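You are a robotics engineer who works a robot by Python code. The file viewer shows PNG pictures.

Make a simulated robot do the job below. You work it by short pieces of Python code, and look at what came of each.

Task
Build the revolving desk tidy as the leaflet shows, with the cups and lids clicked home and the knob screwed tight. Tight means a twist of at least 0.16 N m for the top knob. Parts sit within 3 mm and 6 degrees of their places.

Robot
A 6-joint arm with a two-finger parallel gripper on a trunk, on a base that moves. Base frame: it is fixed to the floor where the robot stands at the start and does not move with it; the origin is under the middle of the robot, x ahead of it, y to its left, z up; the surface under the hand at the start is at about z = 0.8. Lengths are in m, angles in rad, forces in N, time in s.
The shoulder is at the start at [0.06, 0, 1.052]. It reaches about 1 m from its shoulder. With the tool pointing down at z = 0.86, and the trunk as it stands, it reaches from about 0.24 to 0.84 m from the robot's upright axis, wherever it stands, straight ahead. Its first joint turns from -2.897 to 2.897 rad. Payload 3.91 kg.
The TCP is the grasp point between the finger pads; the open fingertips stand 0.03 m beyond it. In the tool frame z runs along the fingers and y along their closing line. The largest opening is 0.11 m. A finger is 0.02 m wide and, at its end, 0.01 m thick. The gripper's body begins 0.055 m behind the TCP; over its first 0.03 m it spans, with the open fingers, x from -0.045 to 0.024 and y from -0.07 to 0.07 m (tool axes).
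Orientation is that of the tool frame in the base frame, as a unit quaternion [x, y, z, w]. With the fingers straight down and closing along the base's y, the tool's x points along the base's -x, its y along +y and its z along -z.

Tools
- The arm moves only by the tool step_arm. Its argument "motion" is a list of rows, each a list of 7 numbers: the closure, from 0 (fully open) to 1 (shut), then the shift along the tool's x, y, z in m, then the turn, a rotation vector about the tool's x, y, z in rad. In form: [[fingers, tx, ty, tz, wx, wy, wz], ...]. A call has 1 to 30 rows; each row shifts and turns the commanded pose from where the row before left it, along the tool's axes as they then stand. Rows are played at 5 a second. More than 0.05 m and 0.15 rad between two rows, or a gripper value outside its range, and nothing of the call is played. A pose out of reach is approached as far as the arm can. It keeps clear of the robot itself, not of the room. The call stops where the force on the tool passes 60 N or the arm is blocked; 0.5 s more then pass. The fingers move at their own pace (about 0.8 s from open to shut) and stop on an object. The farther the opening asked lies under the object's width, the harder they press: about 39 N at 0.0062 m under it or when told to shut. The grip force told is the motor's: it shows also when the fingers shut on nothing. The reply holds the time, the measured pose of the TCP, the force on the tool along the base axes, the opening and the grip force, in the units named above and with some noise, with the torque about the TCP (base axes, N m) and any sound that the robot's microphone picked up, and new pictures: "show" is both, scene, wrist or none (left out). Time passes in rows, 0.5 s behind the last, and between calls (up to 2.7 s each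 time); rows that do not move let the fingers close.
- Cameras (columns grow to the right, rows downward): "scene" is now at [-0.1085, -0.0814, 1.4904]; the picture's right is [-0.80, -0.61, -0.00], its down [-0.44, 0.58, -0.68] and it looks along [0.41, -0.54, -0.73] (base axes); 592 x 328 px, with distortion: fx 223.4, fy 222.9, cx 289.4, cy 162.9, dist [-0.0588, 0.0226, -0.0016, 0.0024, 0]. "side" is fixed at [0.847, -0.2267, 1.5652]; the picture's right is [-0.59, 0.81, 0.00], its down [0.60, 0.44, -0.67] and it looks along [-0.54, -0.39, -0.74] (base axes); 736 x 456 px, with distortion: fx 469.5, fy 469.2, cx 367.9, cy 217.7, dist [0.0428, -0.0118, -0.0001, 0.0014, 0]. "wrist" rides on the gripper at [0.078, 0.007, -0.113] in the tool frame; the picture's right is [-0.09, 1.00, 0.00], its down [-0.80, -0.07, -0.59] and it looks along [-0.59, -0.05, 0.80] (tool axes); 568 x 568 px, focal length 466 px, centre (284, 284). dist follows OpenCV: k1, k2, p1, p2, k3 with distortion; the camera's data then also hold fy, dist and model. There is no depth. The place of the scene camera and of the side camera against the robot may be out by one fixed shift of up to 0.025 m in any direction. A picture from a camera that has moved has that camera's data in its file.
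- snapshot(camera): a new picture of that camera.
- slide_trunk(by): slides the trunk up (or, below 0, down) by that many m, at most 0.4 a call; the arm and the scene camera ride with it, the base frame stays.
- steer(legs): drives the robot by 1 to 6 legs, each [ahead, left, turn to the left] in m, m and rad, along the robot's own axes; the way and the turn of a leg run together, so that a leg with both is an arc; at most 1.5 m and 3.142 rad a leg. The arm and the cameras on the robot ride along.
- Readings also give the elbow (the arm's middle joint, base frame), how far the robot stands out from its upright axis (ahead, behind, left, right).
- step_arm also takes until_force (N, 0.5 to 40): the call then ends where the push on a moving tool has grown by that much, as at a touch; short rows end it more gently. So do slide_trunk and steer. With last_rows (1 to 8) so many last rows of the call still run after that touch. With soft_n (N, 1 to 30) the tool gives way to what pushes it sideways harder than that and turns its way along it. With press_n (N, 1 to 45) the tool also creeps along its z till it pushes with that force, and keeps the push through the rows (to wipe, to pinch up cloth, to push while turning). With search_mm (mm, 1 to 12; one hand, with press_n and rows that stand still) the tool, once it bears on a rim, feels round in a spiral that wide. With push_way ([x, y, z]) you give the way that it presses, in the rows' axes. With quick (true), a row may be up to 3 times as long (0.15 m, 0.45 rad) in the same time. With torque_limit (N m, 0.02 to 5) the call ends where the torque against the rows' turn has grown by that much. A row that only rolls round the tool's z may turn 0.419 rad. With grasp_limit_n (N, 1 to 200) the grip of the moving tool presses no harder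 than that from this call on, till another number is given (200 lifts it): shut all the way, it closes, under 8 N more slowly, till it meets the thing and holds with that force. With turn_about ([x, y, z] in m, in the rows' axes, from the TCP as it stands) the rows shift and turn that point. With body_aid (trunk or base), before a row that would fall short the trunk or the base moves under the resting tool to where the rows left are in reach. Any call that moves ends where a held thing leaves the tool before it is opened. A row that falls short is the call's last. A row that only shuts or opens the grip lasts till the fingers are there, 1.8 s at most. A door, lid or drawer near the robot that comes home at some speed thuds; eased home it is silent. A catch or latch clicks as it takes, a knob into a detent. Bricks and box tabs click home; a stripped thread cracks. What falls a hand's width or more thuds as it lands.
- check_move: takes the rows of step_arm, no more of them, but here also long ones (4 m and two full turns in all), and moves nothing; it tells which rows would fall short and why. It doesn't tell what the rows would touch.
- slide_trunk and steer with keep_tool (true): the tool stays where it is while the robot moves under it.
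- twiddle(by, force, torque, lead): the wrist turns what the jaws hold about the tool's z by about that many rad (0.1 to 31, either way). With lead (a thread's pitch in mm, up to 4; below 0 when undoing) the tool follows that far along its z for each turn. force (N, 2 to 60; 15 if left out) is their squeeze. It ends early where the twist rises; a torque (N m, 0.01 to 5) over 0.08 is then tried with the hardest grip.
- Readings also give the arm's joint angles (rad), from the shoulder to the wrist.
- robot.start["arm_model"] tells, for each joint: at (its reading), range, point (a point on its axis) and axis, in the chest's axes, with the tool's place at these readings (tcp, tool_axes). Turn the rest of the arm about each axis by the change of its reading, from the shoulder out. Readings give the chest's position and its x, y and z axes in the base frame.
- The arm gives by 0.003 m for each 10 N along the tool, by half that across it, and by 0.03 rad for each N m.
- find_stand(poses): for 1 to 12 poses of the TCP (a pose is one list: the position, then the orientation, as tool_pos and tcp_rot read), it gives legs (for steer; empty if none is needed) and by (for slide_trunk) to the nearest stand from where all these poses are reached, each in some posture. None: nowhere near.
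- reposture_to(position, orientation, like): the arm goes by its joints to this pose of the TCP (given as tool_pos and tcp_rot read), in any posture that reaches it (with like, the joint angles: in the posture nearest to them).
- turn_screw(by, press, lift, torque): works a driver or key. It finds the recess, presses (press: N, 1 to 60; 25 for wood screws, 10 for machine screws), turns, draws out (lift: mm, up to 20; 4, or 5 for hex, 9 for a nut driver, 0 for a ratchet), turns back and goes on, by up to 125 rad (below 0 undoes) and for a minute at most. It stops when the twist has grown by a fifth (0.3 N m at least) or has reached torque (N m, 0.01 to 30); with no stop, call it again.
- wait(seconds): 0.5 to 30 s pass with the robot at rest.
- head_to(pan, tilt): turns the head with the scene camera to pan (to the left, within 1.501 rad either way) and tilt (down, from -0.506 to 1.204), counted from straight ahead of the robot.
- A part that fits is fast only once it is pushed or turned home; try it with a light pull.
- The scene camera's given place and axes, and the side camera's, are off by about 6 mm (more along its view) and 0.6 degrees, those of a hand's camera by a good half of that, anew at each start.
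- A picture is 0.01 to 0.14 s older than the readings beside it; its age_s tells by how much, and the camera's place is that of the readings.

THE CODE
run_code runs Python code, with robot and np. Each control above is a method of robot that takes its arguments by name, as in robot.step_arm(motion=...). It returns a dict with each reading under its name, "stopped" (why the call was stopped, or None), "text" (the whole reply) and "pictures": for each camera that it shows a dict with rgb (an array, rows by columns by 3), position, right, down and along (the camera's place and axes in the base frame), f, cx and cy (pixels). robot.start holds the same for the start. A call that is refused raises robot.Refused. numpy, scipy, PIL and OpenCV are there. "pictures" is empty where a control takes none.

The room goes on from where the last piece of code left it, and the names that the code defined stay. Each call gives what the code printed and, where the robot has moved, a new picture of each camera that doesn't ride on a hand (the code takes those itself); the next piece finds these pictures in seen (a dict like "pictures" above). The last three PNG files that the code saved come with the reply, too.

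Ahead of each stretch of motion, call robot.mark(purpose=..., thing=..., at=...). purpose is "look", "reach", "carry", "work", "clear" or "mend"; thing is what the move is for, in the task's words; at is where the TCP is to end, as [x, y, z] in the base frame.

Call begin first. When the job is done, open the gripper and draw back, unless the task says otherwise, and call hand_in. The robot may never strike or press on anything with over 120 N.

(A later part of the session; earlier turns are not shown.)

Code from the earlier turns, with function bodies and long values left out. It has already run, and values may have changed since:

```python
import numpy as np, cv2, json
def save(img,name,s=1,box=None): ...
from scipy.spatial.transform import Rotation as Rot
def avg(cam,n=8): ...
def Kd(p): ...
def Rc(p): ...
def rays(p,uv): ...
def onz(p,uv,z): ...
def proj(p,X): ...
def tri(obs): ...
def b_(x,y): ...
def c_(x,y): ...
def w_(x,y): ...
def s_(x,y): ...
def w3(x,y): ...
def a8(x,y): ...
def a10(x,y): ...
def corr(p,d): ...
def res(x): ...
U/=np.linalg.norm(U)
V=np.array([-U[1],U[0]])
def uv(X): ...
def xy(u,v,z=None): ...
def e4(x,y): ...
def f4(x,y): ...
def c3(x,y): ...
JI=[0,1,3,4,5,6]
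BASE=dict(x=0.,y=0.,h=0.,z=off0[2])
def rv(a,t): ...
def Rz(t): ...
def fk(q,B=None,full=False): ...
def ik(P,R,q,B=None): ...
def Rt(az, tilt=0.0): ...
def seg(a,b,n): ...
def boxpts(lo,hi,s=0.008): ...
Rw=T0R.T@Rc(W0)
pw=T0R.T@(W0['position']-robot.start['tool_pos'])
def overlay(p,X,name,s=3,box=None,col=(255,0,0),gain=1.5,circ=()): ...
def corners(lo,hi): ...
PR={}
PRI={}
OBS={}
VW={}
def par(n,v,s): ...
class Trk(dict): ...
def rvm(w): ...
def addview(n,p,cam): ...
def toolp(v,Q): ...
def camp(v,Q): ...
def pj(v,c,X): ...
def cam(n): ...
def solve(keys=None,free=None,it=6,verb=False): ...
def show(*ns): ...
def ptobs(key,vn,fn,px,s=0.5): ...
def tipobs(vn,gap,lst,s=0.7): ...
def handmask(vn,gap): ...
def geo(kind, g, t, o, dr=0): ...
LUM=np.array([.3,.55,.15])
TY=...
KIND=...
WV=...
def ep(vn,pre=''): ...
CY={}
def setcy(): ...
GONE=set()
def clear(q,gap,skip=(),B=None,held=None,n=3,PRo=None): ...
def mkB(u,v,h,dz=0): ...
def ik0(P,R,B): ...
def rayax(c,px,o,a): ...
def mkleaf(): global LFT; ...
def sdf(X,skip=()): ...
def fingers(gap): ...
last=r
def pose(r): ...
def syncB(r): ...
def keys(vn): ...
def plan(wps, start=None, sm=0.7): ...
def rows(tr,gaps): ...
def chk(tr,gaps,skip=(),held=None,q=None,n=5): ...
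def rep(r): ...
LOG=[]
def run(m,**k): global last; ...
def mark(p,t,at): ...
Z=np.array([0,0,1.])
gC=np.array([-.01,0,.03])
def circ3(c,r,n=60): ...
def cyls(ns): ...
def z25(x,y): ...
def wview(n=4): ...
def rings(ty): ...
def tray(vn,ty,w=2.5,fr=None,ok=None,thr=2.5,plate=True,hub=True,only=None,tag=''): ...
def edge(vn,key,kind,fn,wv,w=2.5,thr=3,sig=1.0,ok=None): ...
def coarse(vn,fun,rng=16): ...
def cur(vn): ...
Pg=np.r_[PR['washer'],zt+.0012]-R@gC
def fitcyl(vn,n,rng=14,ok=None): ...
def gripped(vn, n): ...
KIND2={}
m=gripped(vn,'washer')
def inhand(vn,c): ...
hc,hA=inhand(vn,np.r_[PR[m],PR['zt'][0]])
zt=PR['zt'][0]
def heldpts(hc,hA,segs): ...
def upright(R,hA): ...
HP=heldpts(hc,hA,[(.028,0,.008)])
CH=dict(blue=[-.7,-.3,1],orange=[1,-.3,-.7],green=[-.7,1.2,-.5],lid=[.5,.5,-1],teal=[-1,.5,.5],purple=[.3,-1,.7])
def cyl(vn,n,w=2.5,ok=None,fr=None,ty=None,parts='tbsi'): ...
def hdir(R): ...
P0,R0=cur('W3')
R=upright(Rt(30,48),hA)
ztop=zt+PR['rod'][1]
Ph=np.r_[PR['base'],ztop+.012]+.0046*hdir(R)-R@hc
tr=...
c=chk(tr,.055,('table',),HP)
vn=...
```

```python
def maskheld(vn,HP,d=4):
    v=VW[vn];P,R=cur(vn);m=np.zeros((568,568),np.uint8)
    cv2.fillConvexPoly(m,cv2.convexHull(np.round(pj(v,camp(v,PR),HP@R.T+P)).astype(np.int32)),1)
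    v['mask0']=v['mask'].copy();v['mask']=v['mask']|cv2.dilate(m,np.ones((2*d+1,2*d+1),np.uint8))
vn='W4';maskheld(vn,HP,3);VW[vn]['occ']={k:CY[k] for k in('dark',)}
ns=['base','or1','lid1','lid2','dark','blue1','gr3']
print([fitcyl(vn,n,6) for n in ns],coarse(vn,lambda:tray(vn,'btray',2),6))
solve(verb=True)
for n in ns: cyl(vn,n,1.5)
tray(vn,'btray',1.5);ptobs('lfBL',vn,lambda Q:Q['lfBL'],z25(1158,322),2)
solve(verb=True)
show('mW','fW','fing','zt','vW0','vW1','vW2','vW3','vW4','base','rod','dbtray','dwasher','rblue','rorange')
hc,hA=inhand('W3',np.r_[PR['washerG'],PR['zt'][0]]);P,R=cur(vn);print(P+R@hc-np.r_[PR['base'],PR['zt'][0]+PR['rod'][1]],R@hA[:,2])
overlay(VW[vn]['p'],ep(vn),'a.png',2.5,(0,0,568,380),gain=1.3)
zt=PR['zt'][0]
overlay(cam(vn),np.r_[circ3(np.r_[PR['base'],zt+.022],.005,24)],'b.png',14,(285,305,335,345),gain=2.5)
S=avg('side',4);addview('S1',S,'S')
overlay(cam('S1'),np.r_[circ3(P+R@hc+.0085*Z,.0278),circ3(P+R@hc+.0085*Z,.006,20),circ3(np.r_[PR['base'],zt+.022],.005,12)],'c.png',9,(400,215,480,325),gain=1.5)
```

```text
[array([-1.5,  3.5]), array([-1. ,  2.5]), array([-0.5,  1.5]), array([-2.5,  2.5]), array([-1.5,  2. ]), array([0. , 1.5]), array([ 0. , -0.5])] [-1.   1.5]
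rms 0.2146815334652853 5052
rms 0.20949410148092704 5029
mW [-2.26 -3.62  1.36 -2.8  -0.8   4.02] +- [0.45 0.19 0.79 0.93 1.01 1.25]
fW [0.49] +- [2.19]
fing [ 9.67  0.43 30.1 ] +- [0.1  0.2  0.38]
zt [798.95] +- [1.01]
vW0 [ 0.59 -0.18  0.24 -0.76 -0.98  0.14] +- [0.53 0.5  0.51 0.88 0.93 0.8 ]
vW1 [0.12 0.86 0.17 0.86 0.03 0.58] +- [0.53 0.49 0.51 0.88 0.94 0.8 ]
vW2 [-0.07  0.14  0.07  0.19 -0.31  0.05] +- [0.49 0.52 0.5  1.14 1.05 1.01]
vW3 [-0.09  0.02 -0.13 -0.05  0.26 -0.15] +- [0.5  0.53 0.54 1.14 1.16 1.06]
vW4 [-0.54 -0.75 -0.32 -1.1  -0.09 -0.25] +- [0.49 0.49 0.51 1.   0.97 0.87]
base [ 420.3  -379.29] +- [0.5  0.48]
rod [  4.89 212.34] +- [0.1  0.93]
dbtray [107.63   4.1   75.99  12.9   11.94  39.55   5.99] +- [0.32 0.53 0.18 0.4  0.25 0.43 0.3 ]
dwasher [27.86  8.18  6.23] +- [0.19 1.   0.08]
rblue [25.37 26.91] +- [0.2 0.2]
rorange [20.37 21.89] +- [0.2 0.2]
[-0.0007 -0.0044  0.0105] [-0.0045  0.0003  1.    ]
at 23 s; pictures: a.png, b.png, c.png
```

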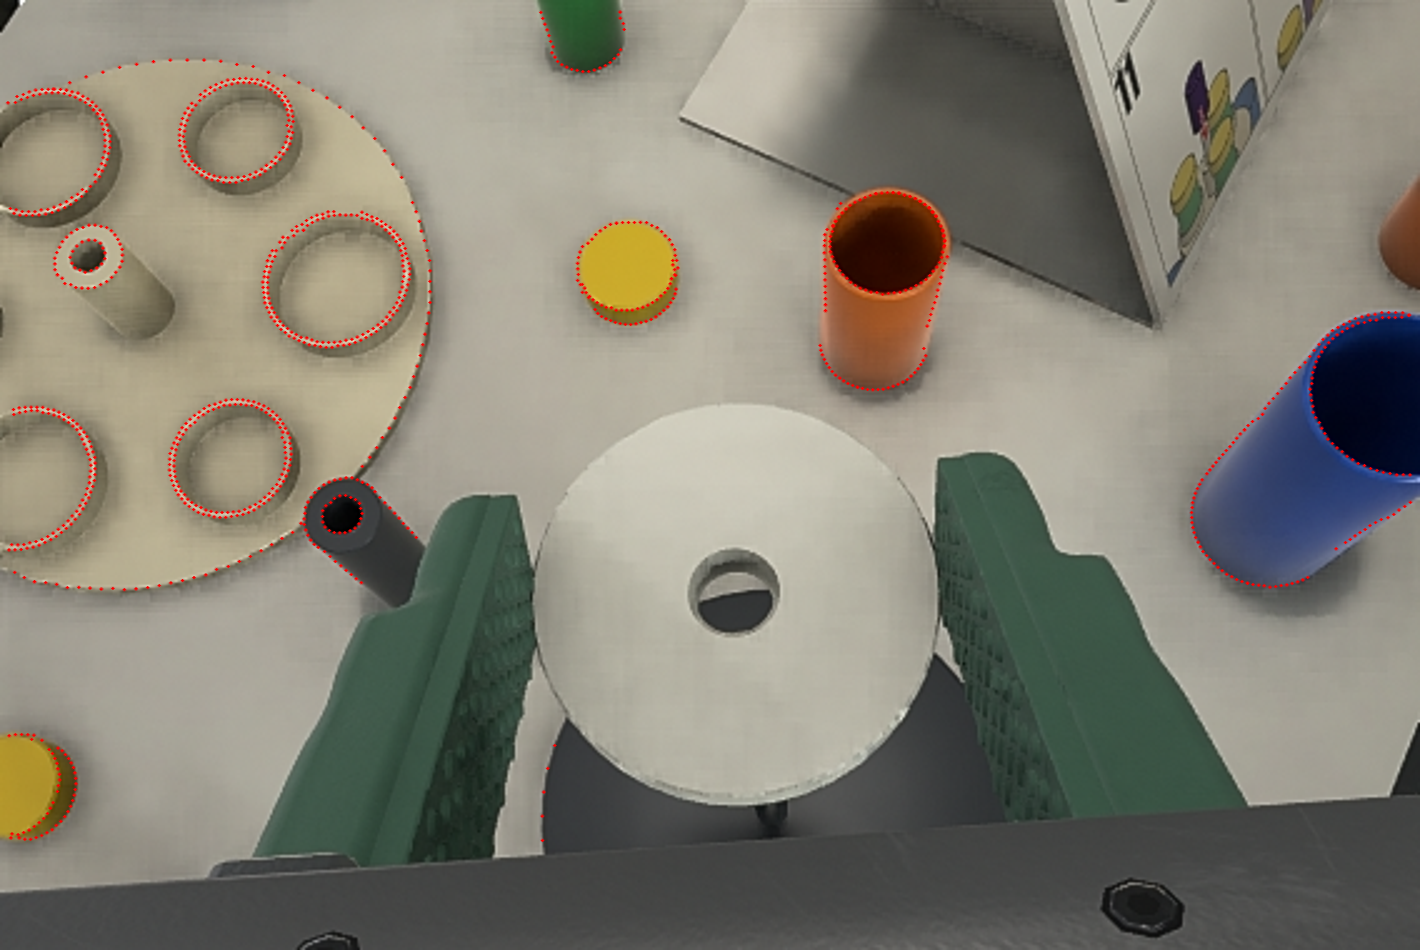

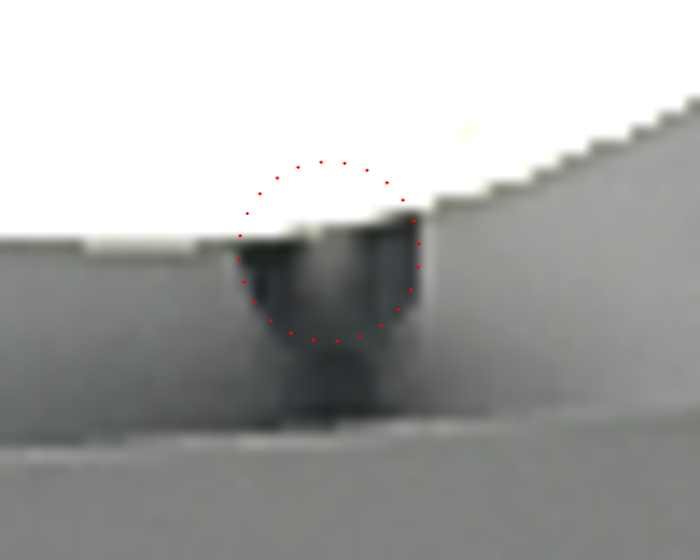

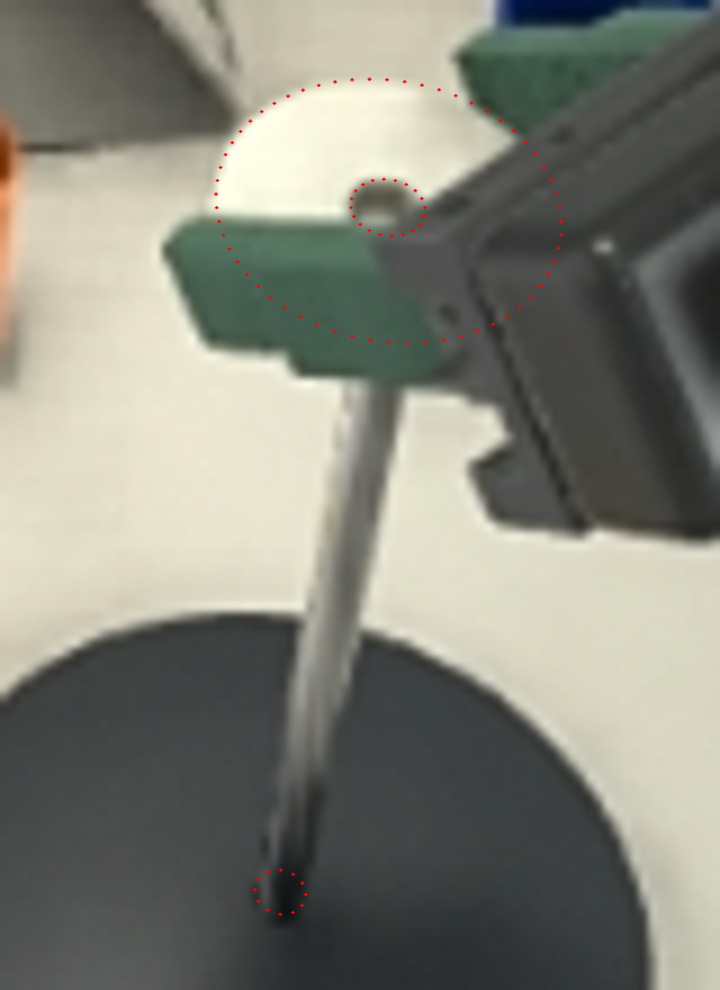

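```python
setcy();ztop=zt+PR['rod'][1]
P0,R0=cur('W4');R=upright(R0,hA)
def at(c,z,R): return np.r_[c,z]-R@hc
tr=plan([(at(PR['base'],ztop+.006,R),R,.02),(at(PR['base'],ztop-.007,R),R,.02)],(P0,R0),sm=.2)
mark('carry','white washer',tr[-1][0]);r=run(rows(tr,0),until_force=4);vn=wview();print(vn,cur(vn)[0]+PR['vW4'][:3]-tr[-1][0])
save(np.clip(VW[vn]['p']['rgb']*1.3,0,255),'a.png',6,(200,150,390,340))
```

```text
t 24.1 P [ 0.4248 -0.3645  1.0328] F [-0.6, 0.4, 0.2] M [-0.01, -0.01, 0.01] gap 0.0548 18.2 stop None ["joints allow a turn about the tool's z of: [3.491, -2.443]"]
W5 [ 0.0011 -0.0011 -0.    ]
at 24 s; pictures: scene, side, a.png
```

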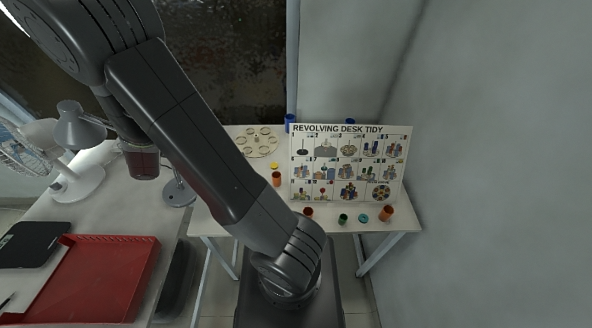

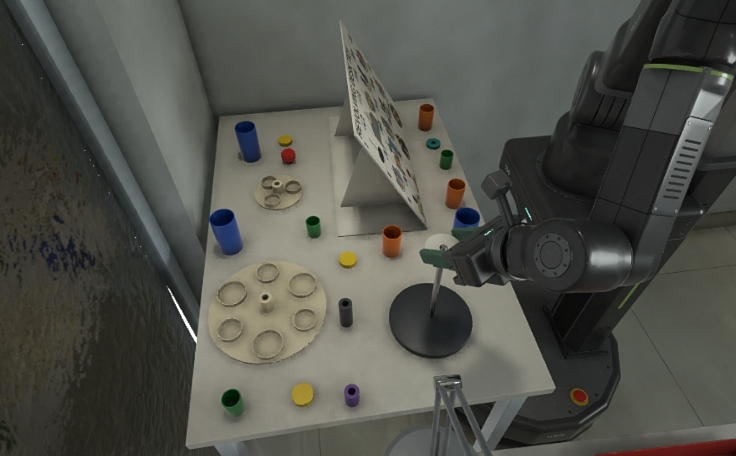

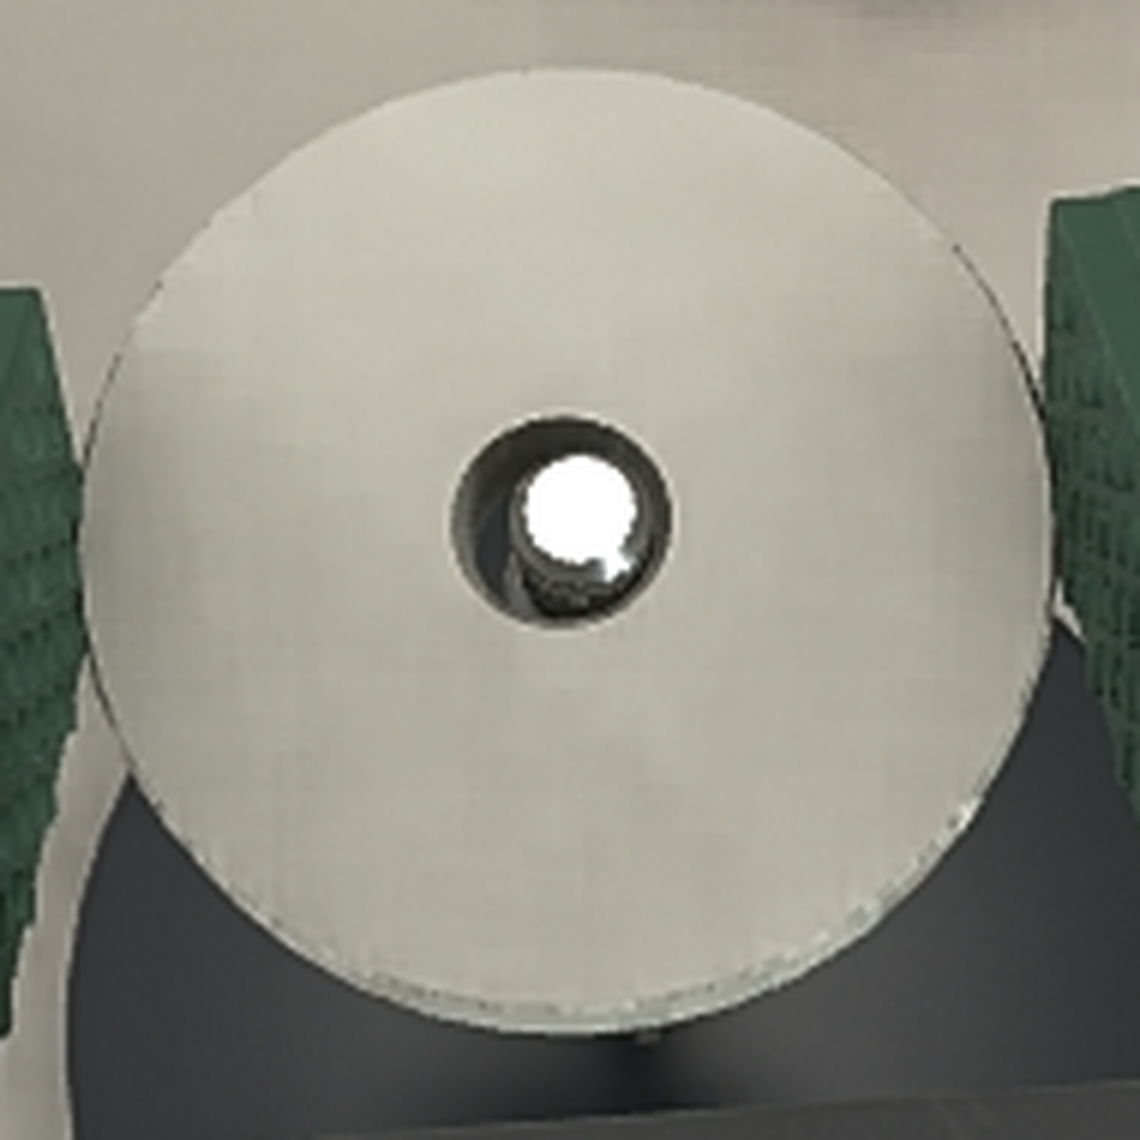

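```python
vn='W5';maskheld(vn,HP,3);VW[vn]['occ']={k:CY[k] for k in('dark',)};PR['vW5'][:]=PR['vW4']
for n in ns: cyl(vn,n,2)
tray(vn,'btray',2);ptobs('rodtop',vn,lambda Q:np.r_[Q['base'],Q['zt'][0]+Q['rod'][1]],(200+581.5/6-.5,150+509.5/6-.5),.5)
solve(verb=True);show('mW','zt','vW4','vW5','base','rod')
hc,hA=inhand('W3',np.r_[PR['washerG'],PR['zt'][0]]);P0,R0=cur(vn);zt=PR['zt'][0];ztop=zt+PR['rod'][1];setcy()
print(P0+R0@hc-np.r_[PR['base'],ztop],R0@hA[:,2])
ROWS=[]
def run(m,**k):
    global last
    last=robot.step_arm(motion=m,show='wrist',**k);rep(last);syncB(last);p=last['pictures']['wrist'];TR=Rc(p)@Rw.T
    last['cp']=(p['position']-TR@pw,TR);ROWS.append((m,k,last['cp'],pose(last),last['stopped'],last['joint angles']));return last
d=(P0+R0@hc)[:2]-PR['base']
if np.linalg.norm(d)<.002:
    R=R0;tr=plan([(at(PR['base'],ztop-.010,R),R,.015),(at(PR['base'],ztop-.025,R),R,.03),(at(PR['base'],zt+.030,R),R,.1)],(P0,R0),sm=.4);chk(tr,.055,('base','dome'))
    mark('carry','white washer',tr[-1][0]);r=run(rows(tr,0));vn=wview();print(vn,cur(vn)[0]+PR['vW5'][:3]-tr[-1][0],cur(vn)[1]@hA[:,2])
    save(np.clip(VW[vn]['p']['rgb']*1.3,0,255),'a.png',2.5,(0,0,568,380))
```

```text
rms 0.21055376794917133 6166
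mW [-2.43 -3.69  1.29 -3.12  0.08  3.64] +- [0.43 0.16 0.77 0.85 0.85 1.08]
zt [799.03] +- [0.95]
vW4 [-0.35 -0.77 -0.38 -0.72 -0.14 -0.07] +- [0.44 0.42 0.44 0.86 0.9  0.74]
vW5 [-0.55  0.45 -0.17 -1.06  0.79 -0.15] +- [0.42 0.42 0.43 0.85 0.84 0.74]
base [ 420.29 -379.36] +- [0.41 0.44]
rod [  4.88 213.19] +- [0.1  0.82]
[ 0.0011  0.     -0.0077] [0.0025 0.0063 1.    ]
rows 14 ikerr 0.0000 maxdq 0.05 minq6 0.96 q [-1.06  1.11  1.83 -0.92  0.96 -0.22] [(22, 'cam-rod', 12), (22, 'fing-rod', 0), (32, 'fing-table', 13), (36, 'body-rod', 7), (56, 'body-base', 13)]
t 27.3 P [ 0.4244 -0.3642  0.8567] F [0.3, 0.2, -0.2] M [0.0, -0.02, 0.0] gap 0.0548 17.7 stop None ["joints allow a turn about the tool's z of: [3.142, -2.793]"]
W6 [-0.0014  0.0003 -0.0009] [0.0033 0.0044 1.    ]
at 27 s; pictures: scene, side, a.png
```

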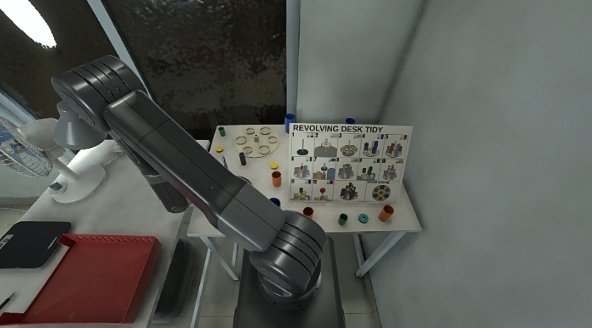

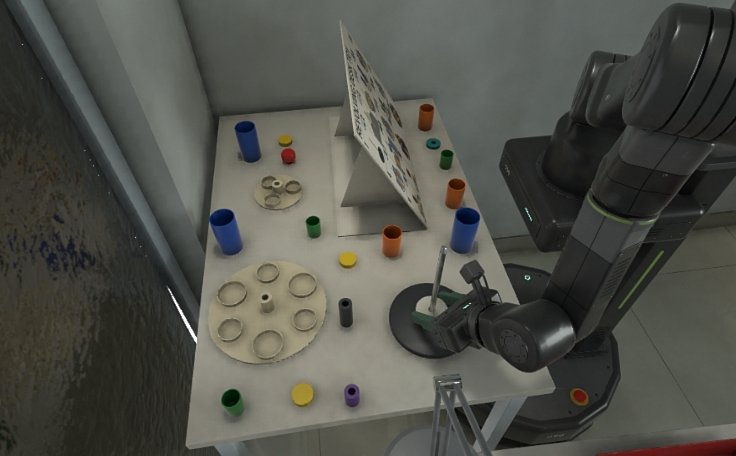

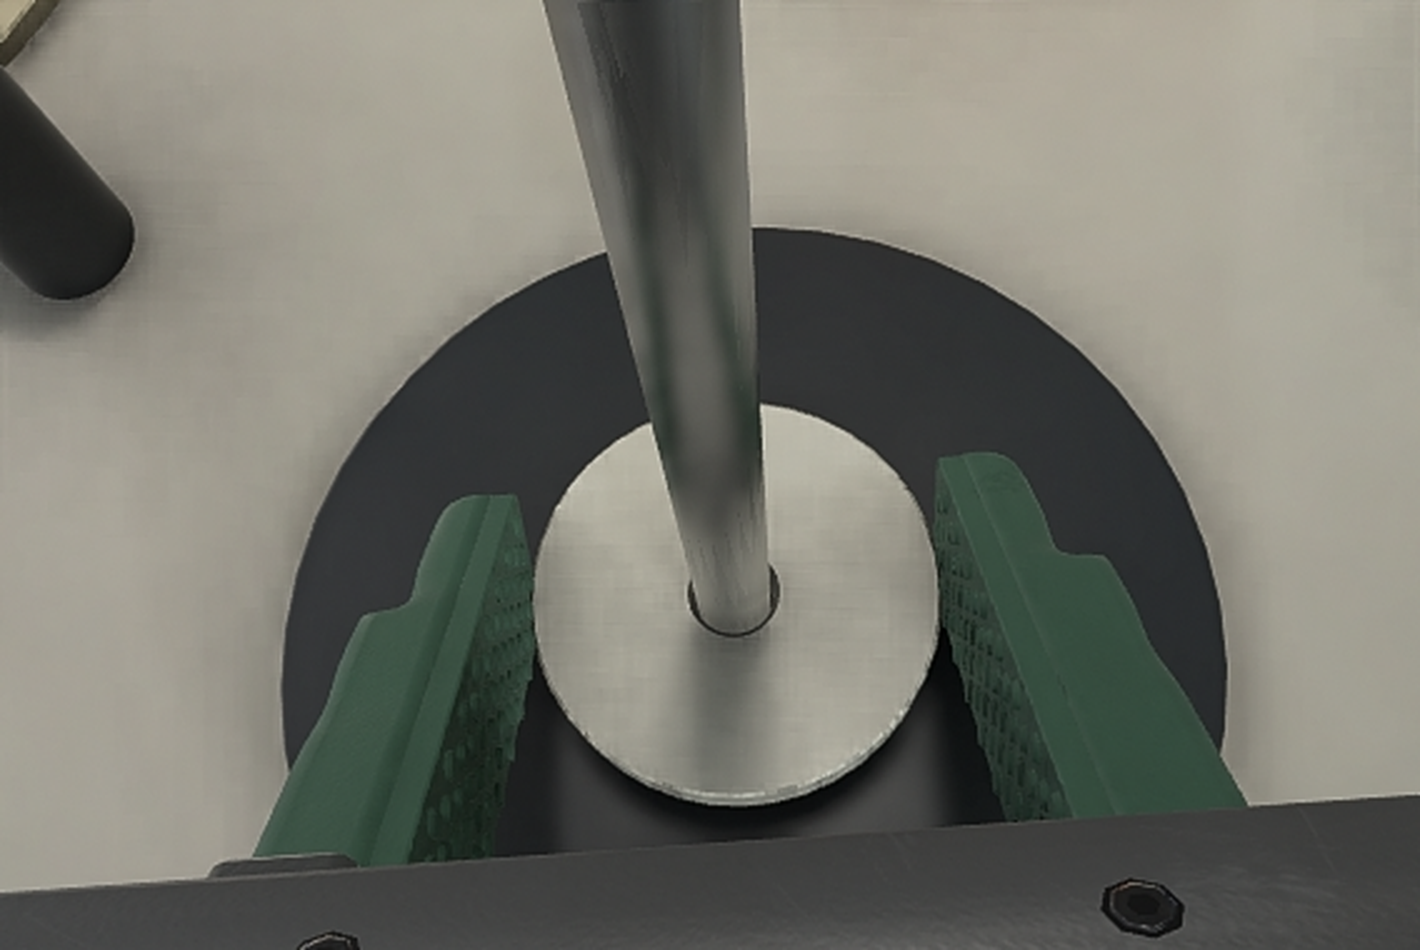

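```python
def line(d,n,gap,R=None):
    R=last['cp'][1] if R is None else R
    return [[float(np.clip(1-gap/.11,0,1))]+(R.T@np.array(d)/n).tolist()+[0,0,0]]*n
P0,R0=cur('W6');mark('carry','white washer',P0-.012*Z)
r=run(line(-.022*Z,8,0),until_force=3);vn=wview();P,R=cur(vn);print(vn,(P+R@hc)[2]-zt)
save(np.clip(VW[vn]['p']['rgb']*1.3,0,255),'a.png',2,(0,0,568,380))
```

```text
t 29.0 P [ 0.4221 -0.3628  0.8462] F [2.0, -1.5, -0.9] M [-0.02, -0.01, 0.0] gap 0.0546 18.0 stop stopped in row 6: the force on the tool changed by as much as was asked; the commanded pose now lies on the row's line, as far along as the tool got ["joints allow a turn about the tool's z of: [3.142, -2.793]", "stopped in row 6: the force on the tool changed by as much as was asked; the commanded pose now lies on the row's line, as far along as the tool got"]
W7 0.01829211575916323
at 29 s; pictures: scene, side, a.png
```

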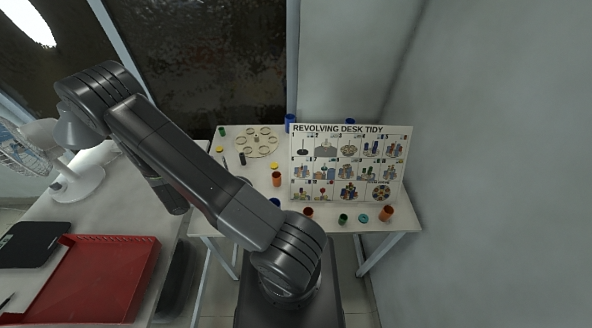

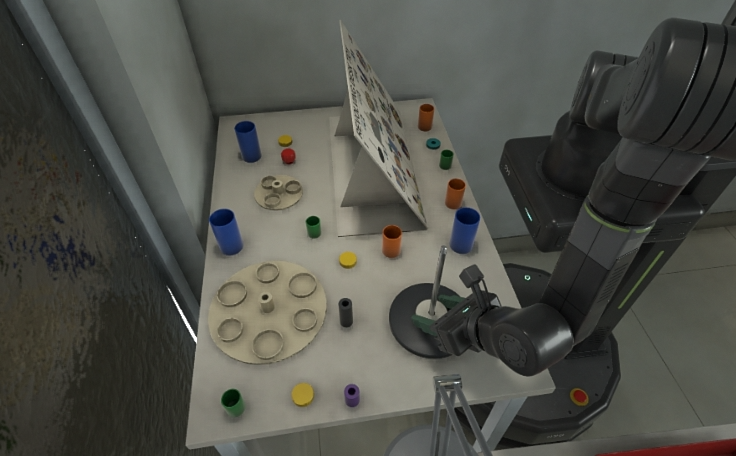

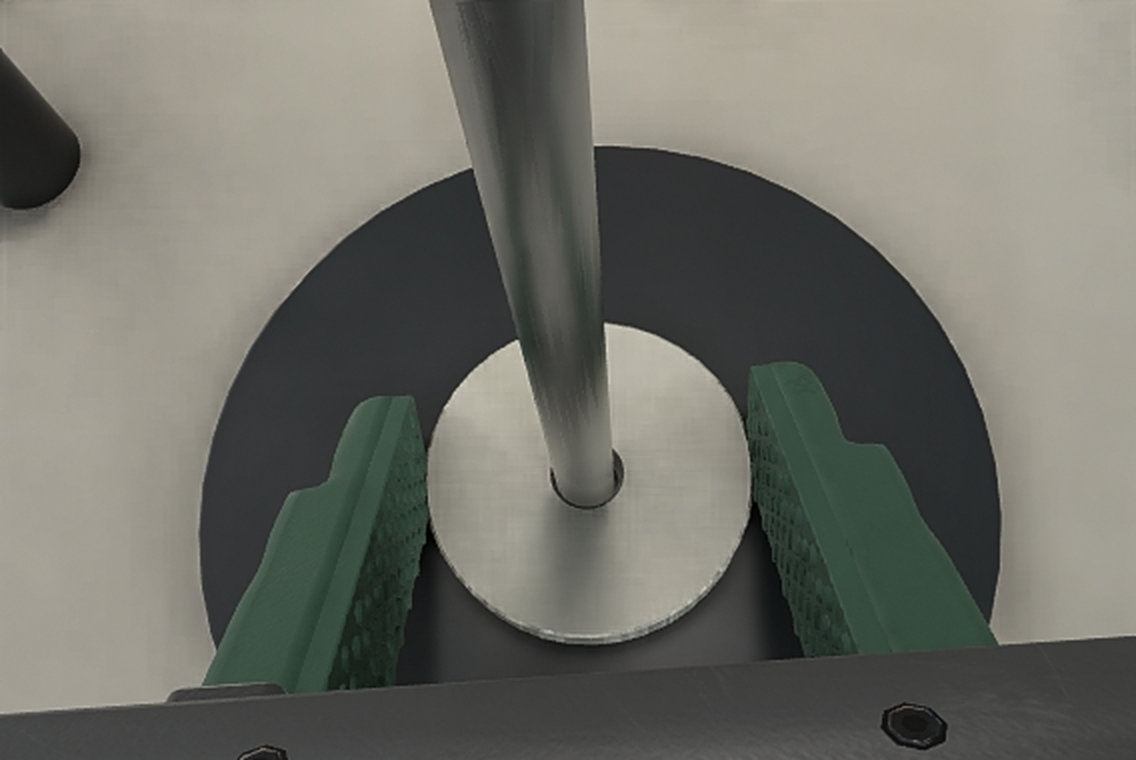

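```python
print([(VW[v]['TP'],VW[v]['rd'][0]) for v in('W6','W7')],Rot.from_matrix(VW['W7']['TR']@VW['W6']['TR'].T).as_rotvec())
def rodedge(vn,bn,z0,z1,w=2.5,ok=None): edge(vn,'rod','side',lambda Q:(np.r_[Q[bn],Q['zt'][0]+z0],Q['rod'][0],z1-z0),None,w,ok=ok)
KIND2['base2']='base';par('base2',PR['base'],.003)
for vn,bn in(('W6','base'),('W7','base2')):
    VW[vn]['occ']={'rod':CY['rod']}
    print(fitcyl(vn,bn,8),fitcyl(vn,'dark',8),coarse(vn,lambda:rodedge(vn,bn,.05,.14,4),8));solve(keys(vn),['v'+vn]);cyl(vn,bn,2);cyl(vn,'dark',2);rodedge(vn,bn,.05,.14,3)
solve(verb=True);show('mW','fW','zt','vW6','vW7','base','base2','rod','dbase')
for vn in('W6','W7'): P,R=cur(vn);print(P+R@hc-np.r_[PR['base'],PR['zt'][0]])
overlay(VW[vn]['p'],ep(vn),'a.png',2,(0,0,568,380),gain=1.3)
zt=PR['zt'][0];setcy();CY['washer']=(PR['base'].copy(),.028,zt+.018,zt+.027)
P0,R0=cur('W7')
gT=np.array([0,0,.02])
for az in(0,10,20,30):
    R=Rt(az,48);q,e=ik0(np.r_[PR['btray'],zt+.029]-R@gT,R,BASE);print(az,np.round(q[JI],2),clear(q,.04,('btray.h',),n=4))
print(np.degrees(PR['abtray'][0]-np.arctan2(U[1],U[0])))
```

```text
[(array([ 0.4237, -0.3643,  0.8574]), array([ 0.4244, -0.3642,  0.8567])), (array([ 0.424 , -0.3629,  0.8465]), array([ 0.4221, -0.3628,  0.8462]))] [-0.0014 -0.0025  0.0033]
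[2. 0.] [2.  0.5] [3. 2.]
[0.5 1.5] [0.5 2.5] [2.  7.5]
rms 0.20980089943836594 6421
mW [-2.59 -3.68  1.55 -3.09  0.34  3.8 ] +- [0.41 0.13 0.74 0.8  0.82 0.92]
fW [-0.06] +- [1.96]
zt [798.8] +- [0.82]
vW6 [ 0.45 -0.21 -0.01 -0.26 -0.69  0.66] +- [0.34 0.4  0.44 1.11 0.78 1.01]
vW7 [-0.18 -0.72 -0.06 -0.02  0.34 -0.2 ] +- [0.39 0.46 0.45 1.13 0.78 1.17]
base [ 420.22 -379.16] +- [0.34 0.4 ]
base2 [ 420.12 -379.1 ] +- [0.41 0.5 ]
rod [  4.96 213.72] +- [0.04 0.76]
dbase [74.43 10.81  0.  ] +- [0.24 0.43 5.  ]
[-0.0003 -0.0005  0.0295]
[-0.0005  0.0004  0.0185]
0 [-0.55  1.46  0.78 -0.71  1.45 -0.76] [(5, 'fing-btray'), (15, 'fing-table'), (38, 'body-btray'), (48, 'body-table')]
10 [-0.56  1.4   0.93 -0.81  1.29 -0.78] [(5, 'fing-btray'), (15, 'fing-table'), (38, 'body-btray'), (48, 'body-table')]
20 [-0.56  1.35  1.08 -0.93  1.14 -0.78] [(5, 'fing-btray'), (15, 'fing-table'), (38, 'body-btray'), (47, 'body-dark')]
30 [-0.55  1.31  1.22 -1.09  1.   -0.76] [(5, 'fing-btray'), (15, 'fing-table'), (34, 'body-dark'), (38, 'body-btray')]
179.81961802108478
at 29 s; pictures: a.png
```

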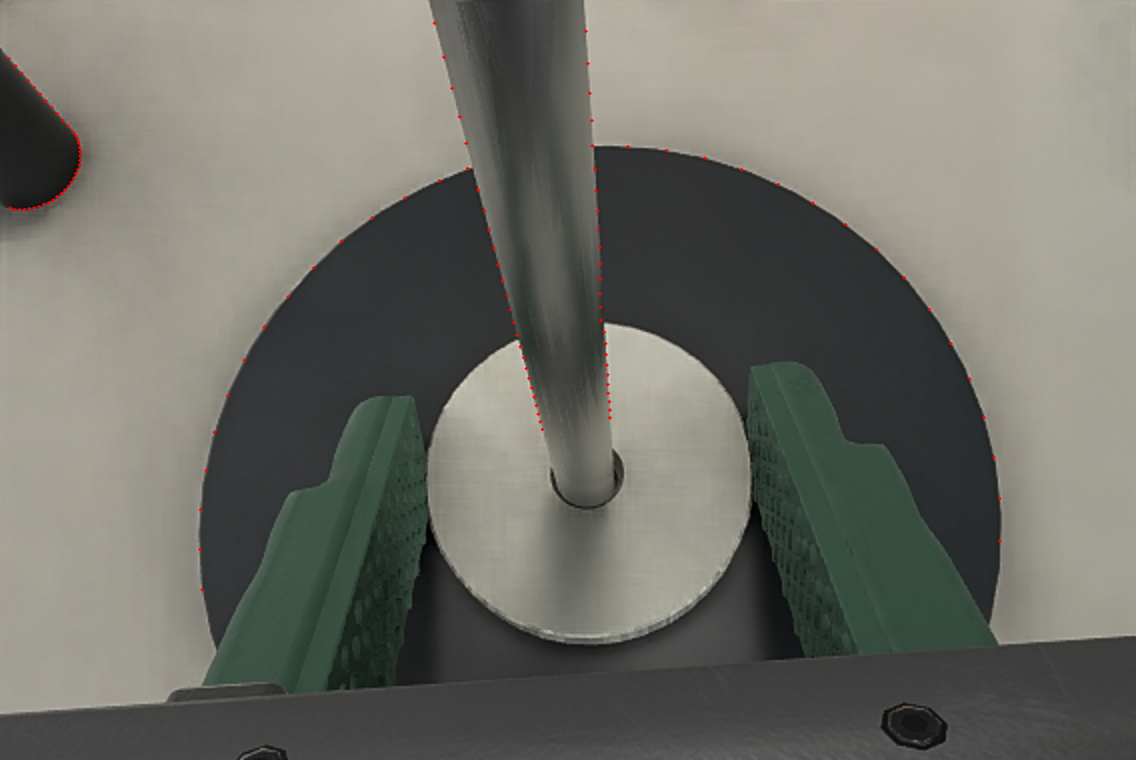

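```python
VS=np.array([.0005]*3+[.001]*3)
for n in VW:
    if VW[n]['cam']=='W': PRI['v'+n]=(np.zeros(6),VS)
def G(g): return float(np.clip(1-g/.11,0,1))
def still(g,n=1): return [[G(g),0,0,0,0,0,0]]*n
R=Rt(17,48);Pg=np.r_[PR['btray'],zt+.027]-R@gT;Ph=Pg+.045*Z-.012*hdir(R)
P1=P0+.03*Z-.012*hdir(R0);P2=P0+.25*Z-.012*hdir(R0)
tr=plan([(P1,R0,.12),(P2,R0),(Ph+.2*Z+np.r_[-.10*V,0],Rt(20,48)),(Ph+.05*Z,R),(Ph,R,.12)],(P0,R0));n=len(tr)-1
g=np.interp(np.arange(n),[0,5,n-4],[.068,.068,.042]);c=chk(tr,g,('washer','dome','base'))
if c>10:
    mark('clear','white washer',P0);run(still(.068))
    mark('reach','big tray',Ph);r=run(rows(tr,g));vn=wview();print(vn,cur(vn)[0]-Ph)
    print(coarse(vn,lambda:tray(vn,'btray',2),12));solve(keys(vn),['v'+vn]);tray(vn,'btray',2)
    overlay(VW[vn]['p'],ep(vn),'a.png',2.5,(0,0,568,380),gain=1.3)
```

```text
rows 21 ikerr 0.0000 maxdq 0.10 minq6 0.95 q [-0.58  1.29  1.05 -0.87  1.23 -0.82] [(20, 'fing-btray.h', 20), (22, 'fing-table', 0), (23, 'cam-rod', 0), (27, 'fing-rod', 0), (37, 'body-rod', 0)]
t 29.7 P [ 0.4221 -0.3632  0.8453] F [0.0, -0.4, 0.8] M [-0.08, -0.03, 0.01] gap 0.0685 0.0 stop None ['mean force: [1.0, -0.64, 1.15]', "joints allow a turn about the tool's z of: [3.142, -2.793]"]
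t 35.0 P [ 0.5867 -0.6106  0.8822] F [0.3, -0.4, 0.2] M [0.03, 0.01, 0.01] gap 0.0415 0.0 stop None ["joints allow a turn about the tool's z of: [3.84, -2.094]"]
W8 [-0.0013 -0.0008  0.0006]
[ 1.5 -1.5]
at 35 s; pictures: scene, side, a.png
```

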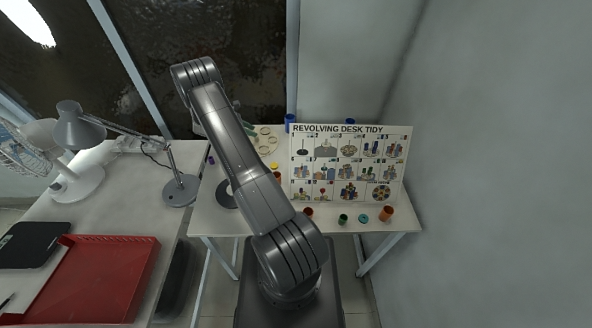

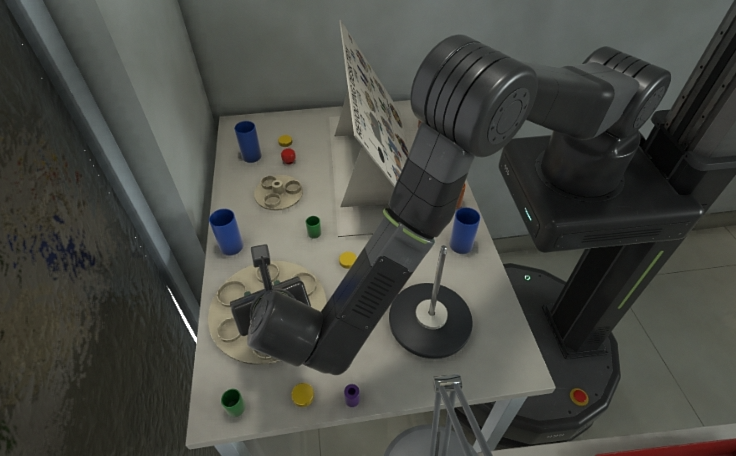

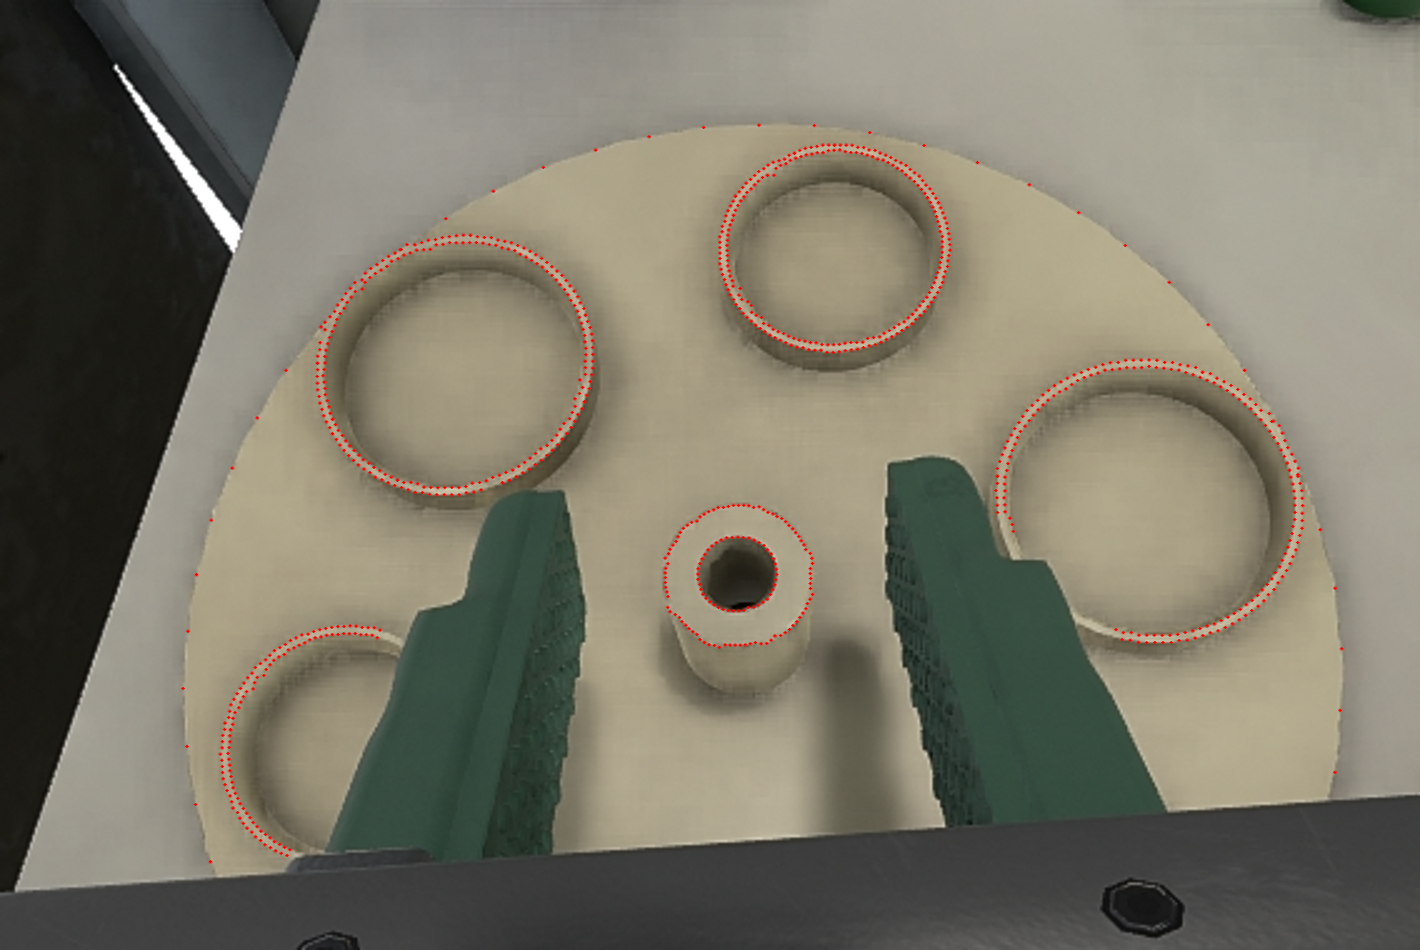

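```python
solve(verb=True);show('mW','zt','vW8','btray','dbtray','rblue','rorange');zt=PR['zt'][0];setcy()
P0,R0=cur('W8');R=Rt(17,48);print(Rot.from_matrix(R0@R.T).as_rotvec());Pg=np.r_[PR['btray'],zt+.027]-R@gT
tr=plan([(Pg+.02*Z,R,.09),(Pg,R,.06)],(P0,R0),sm=.4);chk(tr,.042)
mark('reach','big tray',Pg)
r=run(rows(tr,.042)+still(.042)+still(0),grasp_limit_n=30)
vn=wview();print(vn,cur(vn)[0]-Pg)
par('btrayG',PR['btray'],.003);par('abtrayG',PR['abtray'],.02)
frG=lambda Q:(np.r_[Q['btrayG'],Q['zt'][0]],Rz(Q['abtrayG'][0]))
def centred(vn,m):
    v=VW[vn]
    def f(Q):
        P,R=toolp(v,Q);return np.array([(np.r_[Q[m],P[2]+(R@[0,0,.025])[2]]-P)@R[:,1]/.00015])
    OBS[(vn,'centred')]=f
centred(vn,'btrayG')
print(coarse(vn,lambda:tray(vn,'btray',2,frG),12));solve(keys(vn),['v'+vn,'btrayG','abtrayG']);tray(vn,'btray',2,frG);solve(verb=True)
show('mW','zt','v'+vn,'btrayG','dbtray')
overlay(VW[vn]['p'],ep(vn),'a.png',2,(0,0,568,380),gain=1.3)
```

```text
rms 0.21299578550366027 7382
mW [-3.06 -3.72  2.17 -3.25  0.82  3.6 ] +- [0.37 0.12 0.64 0.68 0.66 0.76]
zt [798.7] +- [0.62]
vW8 [ 0.42  0.02 -0.9  -0.43  0.36 -0.64] +- [0.3  0.33 0.3  0.76 0.72 0.68]
btray [ 574.7  -633.71] +- [0.3  0.43]
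dbtray [107.53   4.6   75.89  13.16  11.54  39.81   6.17] +- [0.21 0.41 0.11 0.34 0.1  0.35 0.11]
rblue [25.61 26.72] +- [0.08 0.08]
rorange [20.63 21.73] +- [0.07 0.07]
[ 0.0067 -0.0015  0.0014]
rows 6 ikerr 0.0000 maxdq 0.02 minq6 1.18 q [-0.56  1.37  1.04 -0.89  1.18 -0.78] [(3, 'fing-btray', 5), (9, 'fing-btray.h', 2), (13, 'fing-table', 5), (36, 'body-btray', 5), (46, 'body-table', 5)]
t 37.7 P [ 0.5824 -0.6217  0.8381] F [-0.2, 0.3, 0.4] M [-0.08, -0.01, 0.03] gap 0.0224 26.8 stop None ['mean force: [0.13, -0.28, 0.03]', "joints allow a turn about the tool's z of: [3.665, -2.094]"]
W9 [ 0.0013 -0.0015 -0.0008]
[-5. -2.]
rms 0.21269335371288464 8385
mW [-2.96 -3.68  1.95 -3.19  0.96  3.58] +- [0.35 0.11 0.63 0.68 0.6  0.73]
zt [798.66] +- [0.61]
vW9 [-0.03  0.06  0.55 -0.34  0.17  0.  ] +- [0.49 0.49 0.28 0.68 0.63 1.  ]
btrayG [ 575.75 -635.87] +- [0.51 0.56]
dbtray [107.55   4.52  75.88  13.01  11.47  39.88   6.22] +- [0.2  0.38 0.11 0.33 0.07 0.33 0.07]
at 38 s; pictures: scene, side, a.png
```

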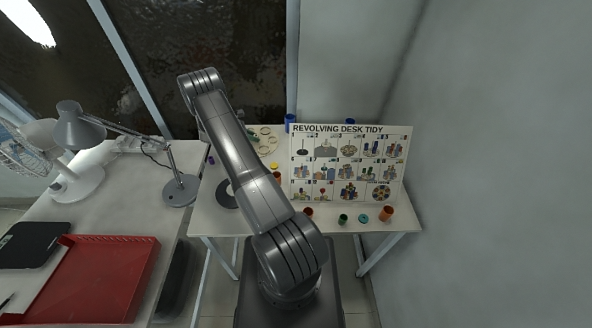

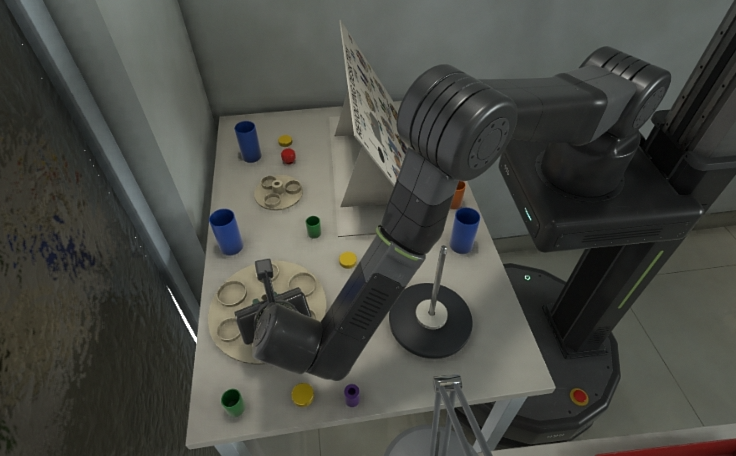

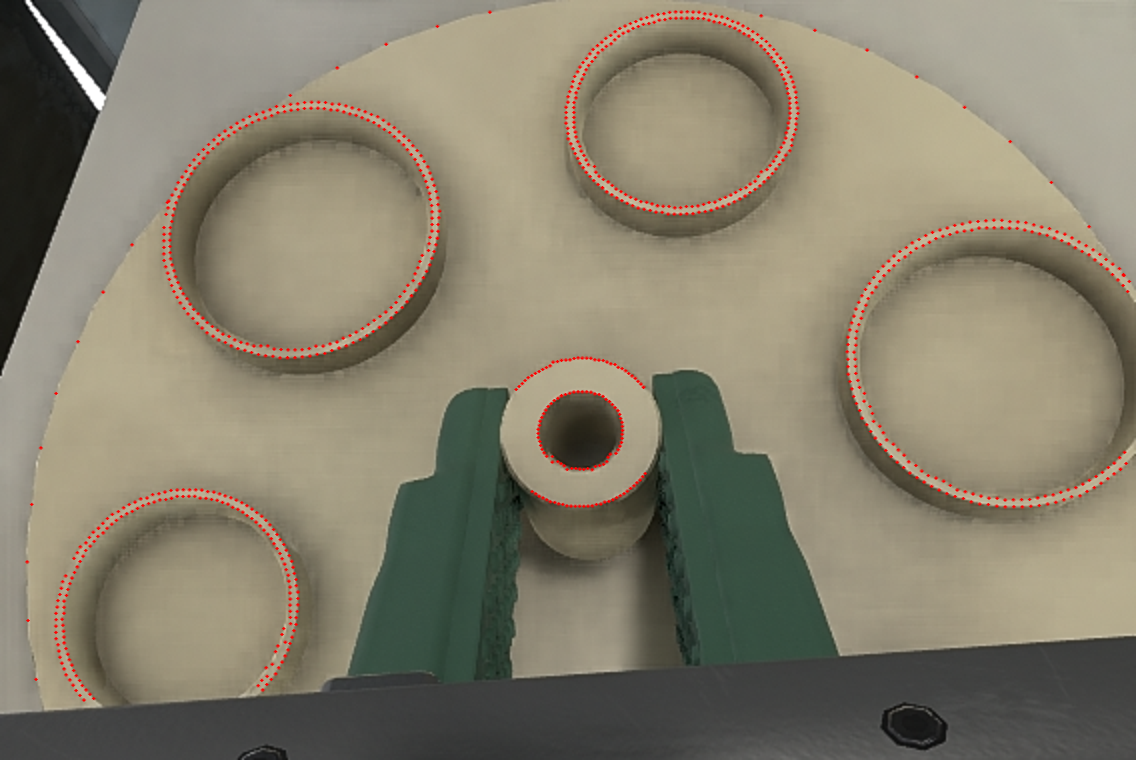

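```python
def chain(P,R,m):
    for r_ in m: P=P+R@r_[1:4];R=R@rvm(np.array(r_[4:7]))
    return P,R
def rvec(A,B): return Rot.from_matrix(A@B.T).as_rotvec()
for a,b,ix in(('W5','W6',[0]),('W7','W8',[2,3]),('W8','W9',[4]),('W7','W9',[2,3,4])):
    P,R=cur(a)
    for i in ix: P,R=chain(P,R,ROWS[i][0])
    print(a,b,(cur(b)[0]-P)*1000,rvec(cur(b)[1],R)*1000)
for n in VW:
    if 'rd' in VW[n]: print(n,(VW[n]['rd'][0]-cur(n)[0])*1000,rvec(VW[n]['rd'][1],cur(n)[1])*1000,-PR['v'+n]*1000)
B0=dict(BASE)
for m,k,cp,rd,st,q in ROWS: p,Rr=fk(np.array(q),B0);print((cp[0]-p)*1000,(rd[0]-p)*1000,rvec(cp[1],Rr)*1000)
for r_ in LOG: print(r_['chest position'],r_['trunk travel left (down, up)'])
zt=PR['zt'][0];GONE.add('btray');CY.pop('btray');CY.pop('btray.h');setcy()
hc,hA=inhand('W9',np.r_[PR['btrayG'],zt]);hA=hA@Rz(PR['abtrayG'][0]);print(hc,hA[:,2])
HP=heldpts(hc,hA,[(.108,0,.013)])
P0,R0=cur('W9');R=upright(Rt(30,48),hA);ztop=zt+PR['rod'][1]
Ph=at(PR['base'],ztop+.010,R)
tr=plan([(P0+.04*Z,R0,.1),(at(xy(.195,.43),ztop+.02,R0),R0),(at(xy(.165,.27),ztop+.05,R),R),(Ph+.03*Z,R,.15),(Ph,R,.06)],(P0,R0))
chk(tr,.0224,('table',),HP)
```

```text
W5 W6 [-0.3554 -0.6436 -0.6158] [ 1.1395 -0.066  -0.0462]
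W7 W8 [-0.7407 -0.9576 -0.8101] [ 7.0058 -1.2831  1.5824]
W8 W9 [ 1.2775 -1.3937 -0.0295] [-2.2962  0.7012  1.3833]
W7 W9 [ 0.6094 -2.046  -0.9134] [ 4.7111 -0.5753  2.9647]
W2 [ 0.4089  1.313  -1.3713] [ 0.3235  0.772  -0.8578] [ 0.1032 -0.1893 -0.1113 -0.185   0.5503 -0.0315]
W3 [-1.063   0.8534 -1.4799] [-0.276   1.7374 -2.4942] [ 0.1786 -0.032  -0.002   0.0196 -0.1472  0.1199]
W4 [-1.0527 -0.3162 -1.1959] [-2.5809  0.4851 -0.614 ] [ 0.3545  0.4635  0.356   0.2985 -0.1173 -0.0167]
W5 [-0.6977 -0.5799 -0.9079] [-1.0573  1.2026  0.5924] [ 0.6019 -0.7051  0.1519  0.5542 -0.8345  0.0757]
W6 [ 0.333   0.2771 -0.8751] [-2.1968  1.2683  0.6392] [-0.4003  0.1685 -0.1411  0.277   0.7896 -0.6198]
W7 [-1.6875  0.6694 -0.4032] [-1.2268  0.2838 -0.6008] [ 0.2217  0.564  -0.1258  0.169  -0.115   0.3198]
W8 [-0.2863  0.6558 -1.4281] [-1.0383  1.7814 -0.6686] [-0.4497  0.0228  1.1419  0.317  -0.3172  0.6125]
W9 [-0.6779  0.3757 -0.7155] [-0.6933  3.8786 -3.1008] [ 0.0291 -0.0599 -0.5456  0.3381 -0.1712 -0.0019]
[-0.4313  2.3243  1.9745] [0.3019 2.4328 1.2405] [1.111  2.6049 1.6451]
[-0.2     2.5158  1.6332] [-2.1092  2.6212  1.3558] [0.8626 1.7288 2.4766]
[-0.3611  1.7579  2.3333] [-1.5833  1.5656  1.2037] [-0.1513  0.7897  0.8079]
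[-0.9704  0.8868  2.3146] [-0.807   1.5198 -0.2554] [1.9888 0.6311 0.7813]
[ 0.707  -0.4356  0.1698] [ 0. -0. -0.] [1.4487 1.701  2.0998]
[-0.0072, -0.2408, 1.1098] [-0.524, 0.016]
[-0.0072, -0.2407, 1.1098] [-0.524, 0.016]
[-0.0083, -0.2403, 1.1093] [-0.524, 0.016]
[-0.0082, -0.2403, 1.1093] [-0.524, 0.016]
[-0.0195 -0.0001  0.0384] [ 0.7446 -0.0005 -0.6675]
rows 20 ikerr 0.0000 maxdq 0.12 minq6 1.19 q [-1.09  0.63  1.83 -0.73  1.29 -0.59] [(25, 'held-dark', 3), (26, 'fing-rod', 19), (43, 'held-blue2', 0), (47, 'body-table', 0), (47, 'held-rod', 11)]
at 38 s; pictures: none, as the robot has not moved
```

```python
mark('carry','big tray',Ph);r=run(rows(tr,0));vn=wview();print(vn,cur(vn)[0]-Ph)
ns_=[1]
def sview(n=4):
    ns_[0]+=1;sn='S%d'%ns_[0];addview(sn,avg('side',n),'S');return sn
sn=sview();P,R=cur(vn)
overlay(cam(vn),HP@R.T+P,'a.png',2,(0,0,568,380),gain=1.3)
overlay(cam(sn),circ3(P+R@hc+.0045*Z,.1075),'b.png',5,(350,160,540,360),gain=1.3)
```

```text
t 42.2 P [ 0.4232 -0.3609  1.0618] F [0.1, 0.3, -2.5] M [0.04, 0.0, 0.0] gap 0.0224 26.7 stop None ["joints allow a turn about the tool's z of: [3.491, -2.269]"]
W10 [0.0004 0.0031 0.0009]
at 42 s; pictures: scene, side, a.png, b.png
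```

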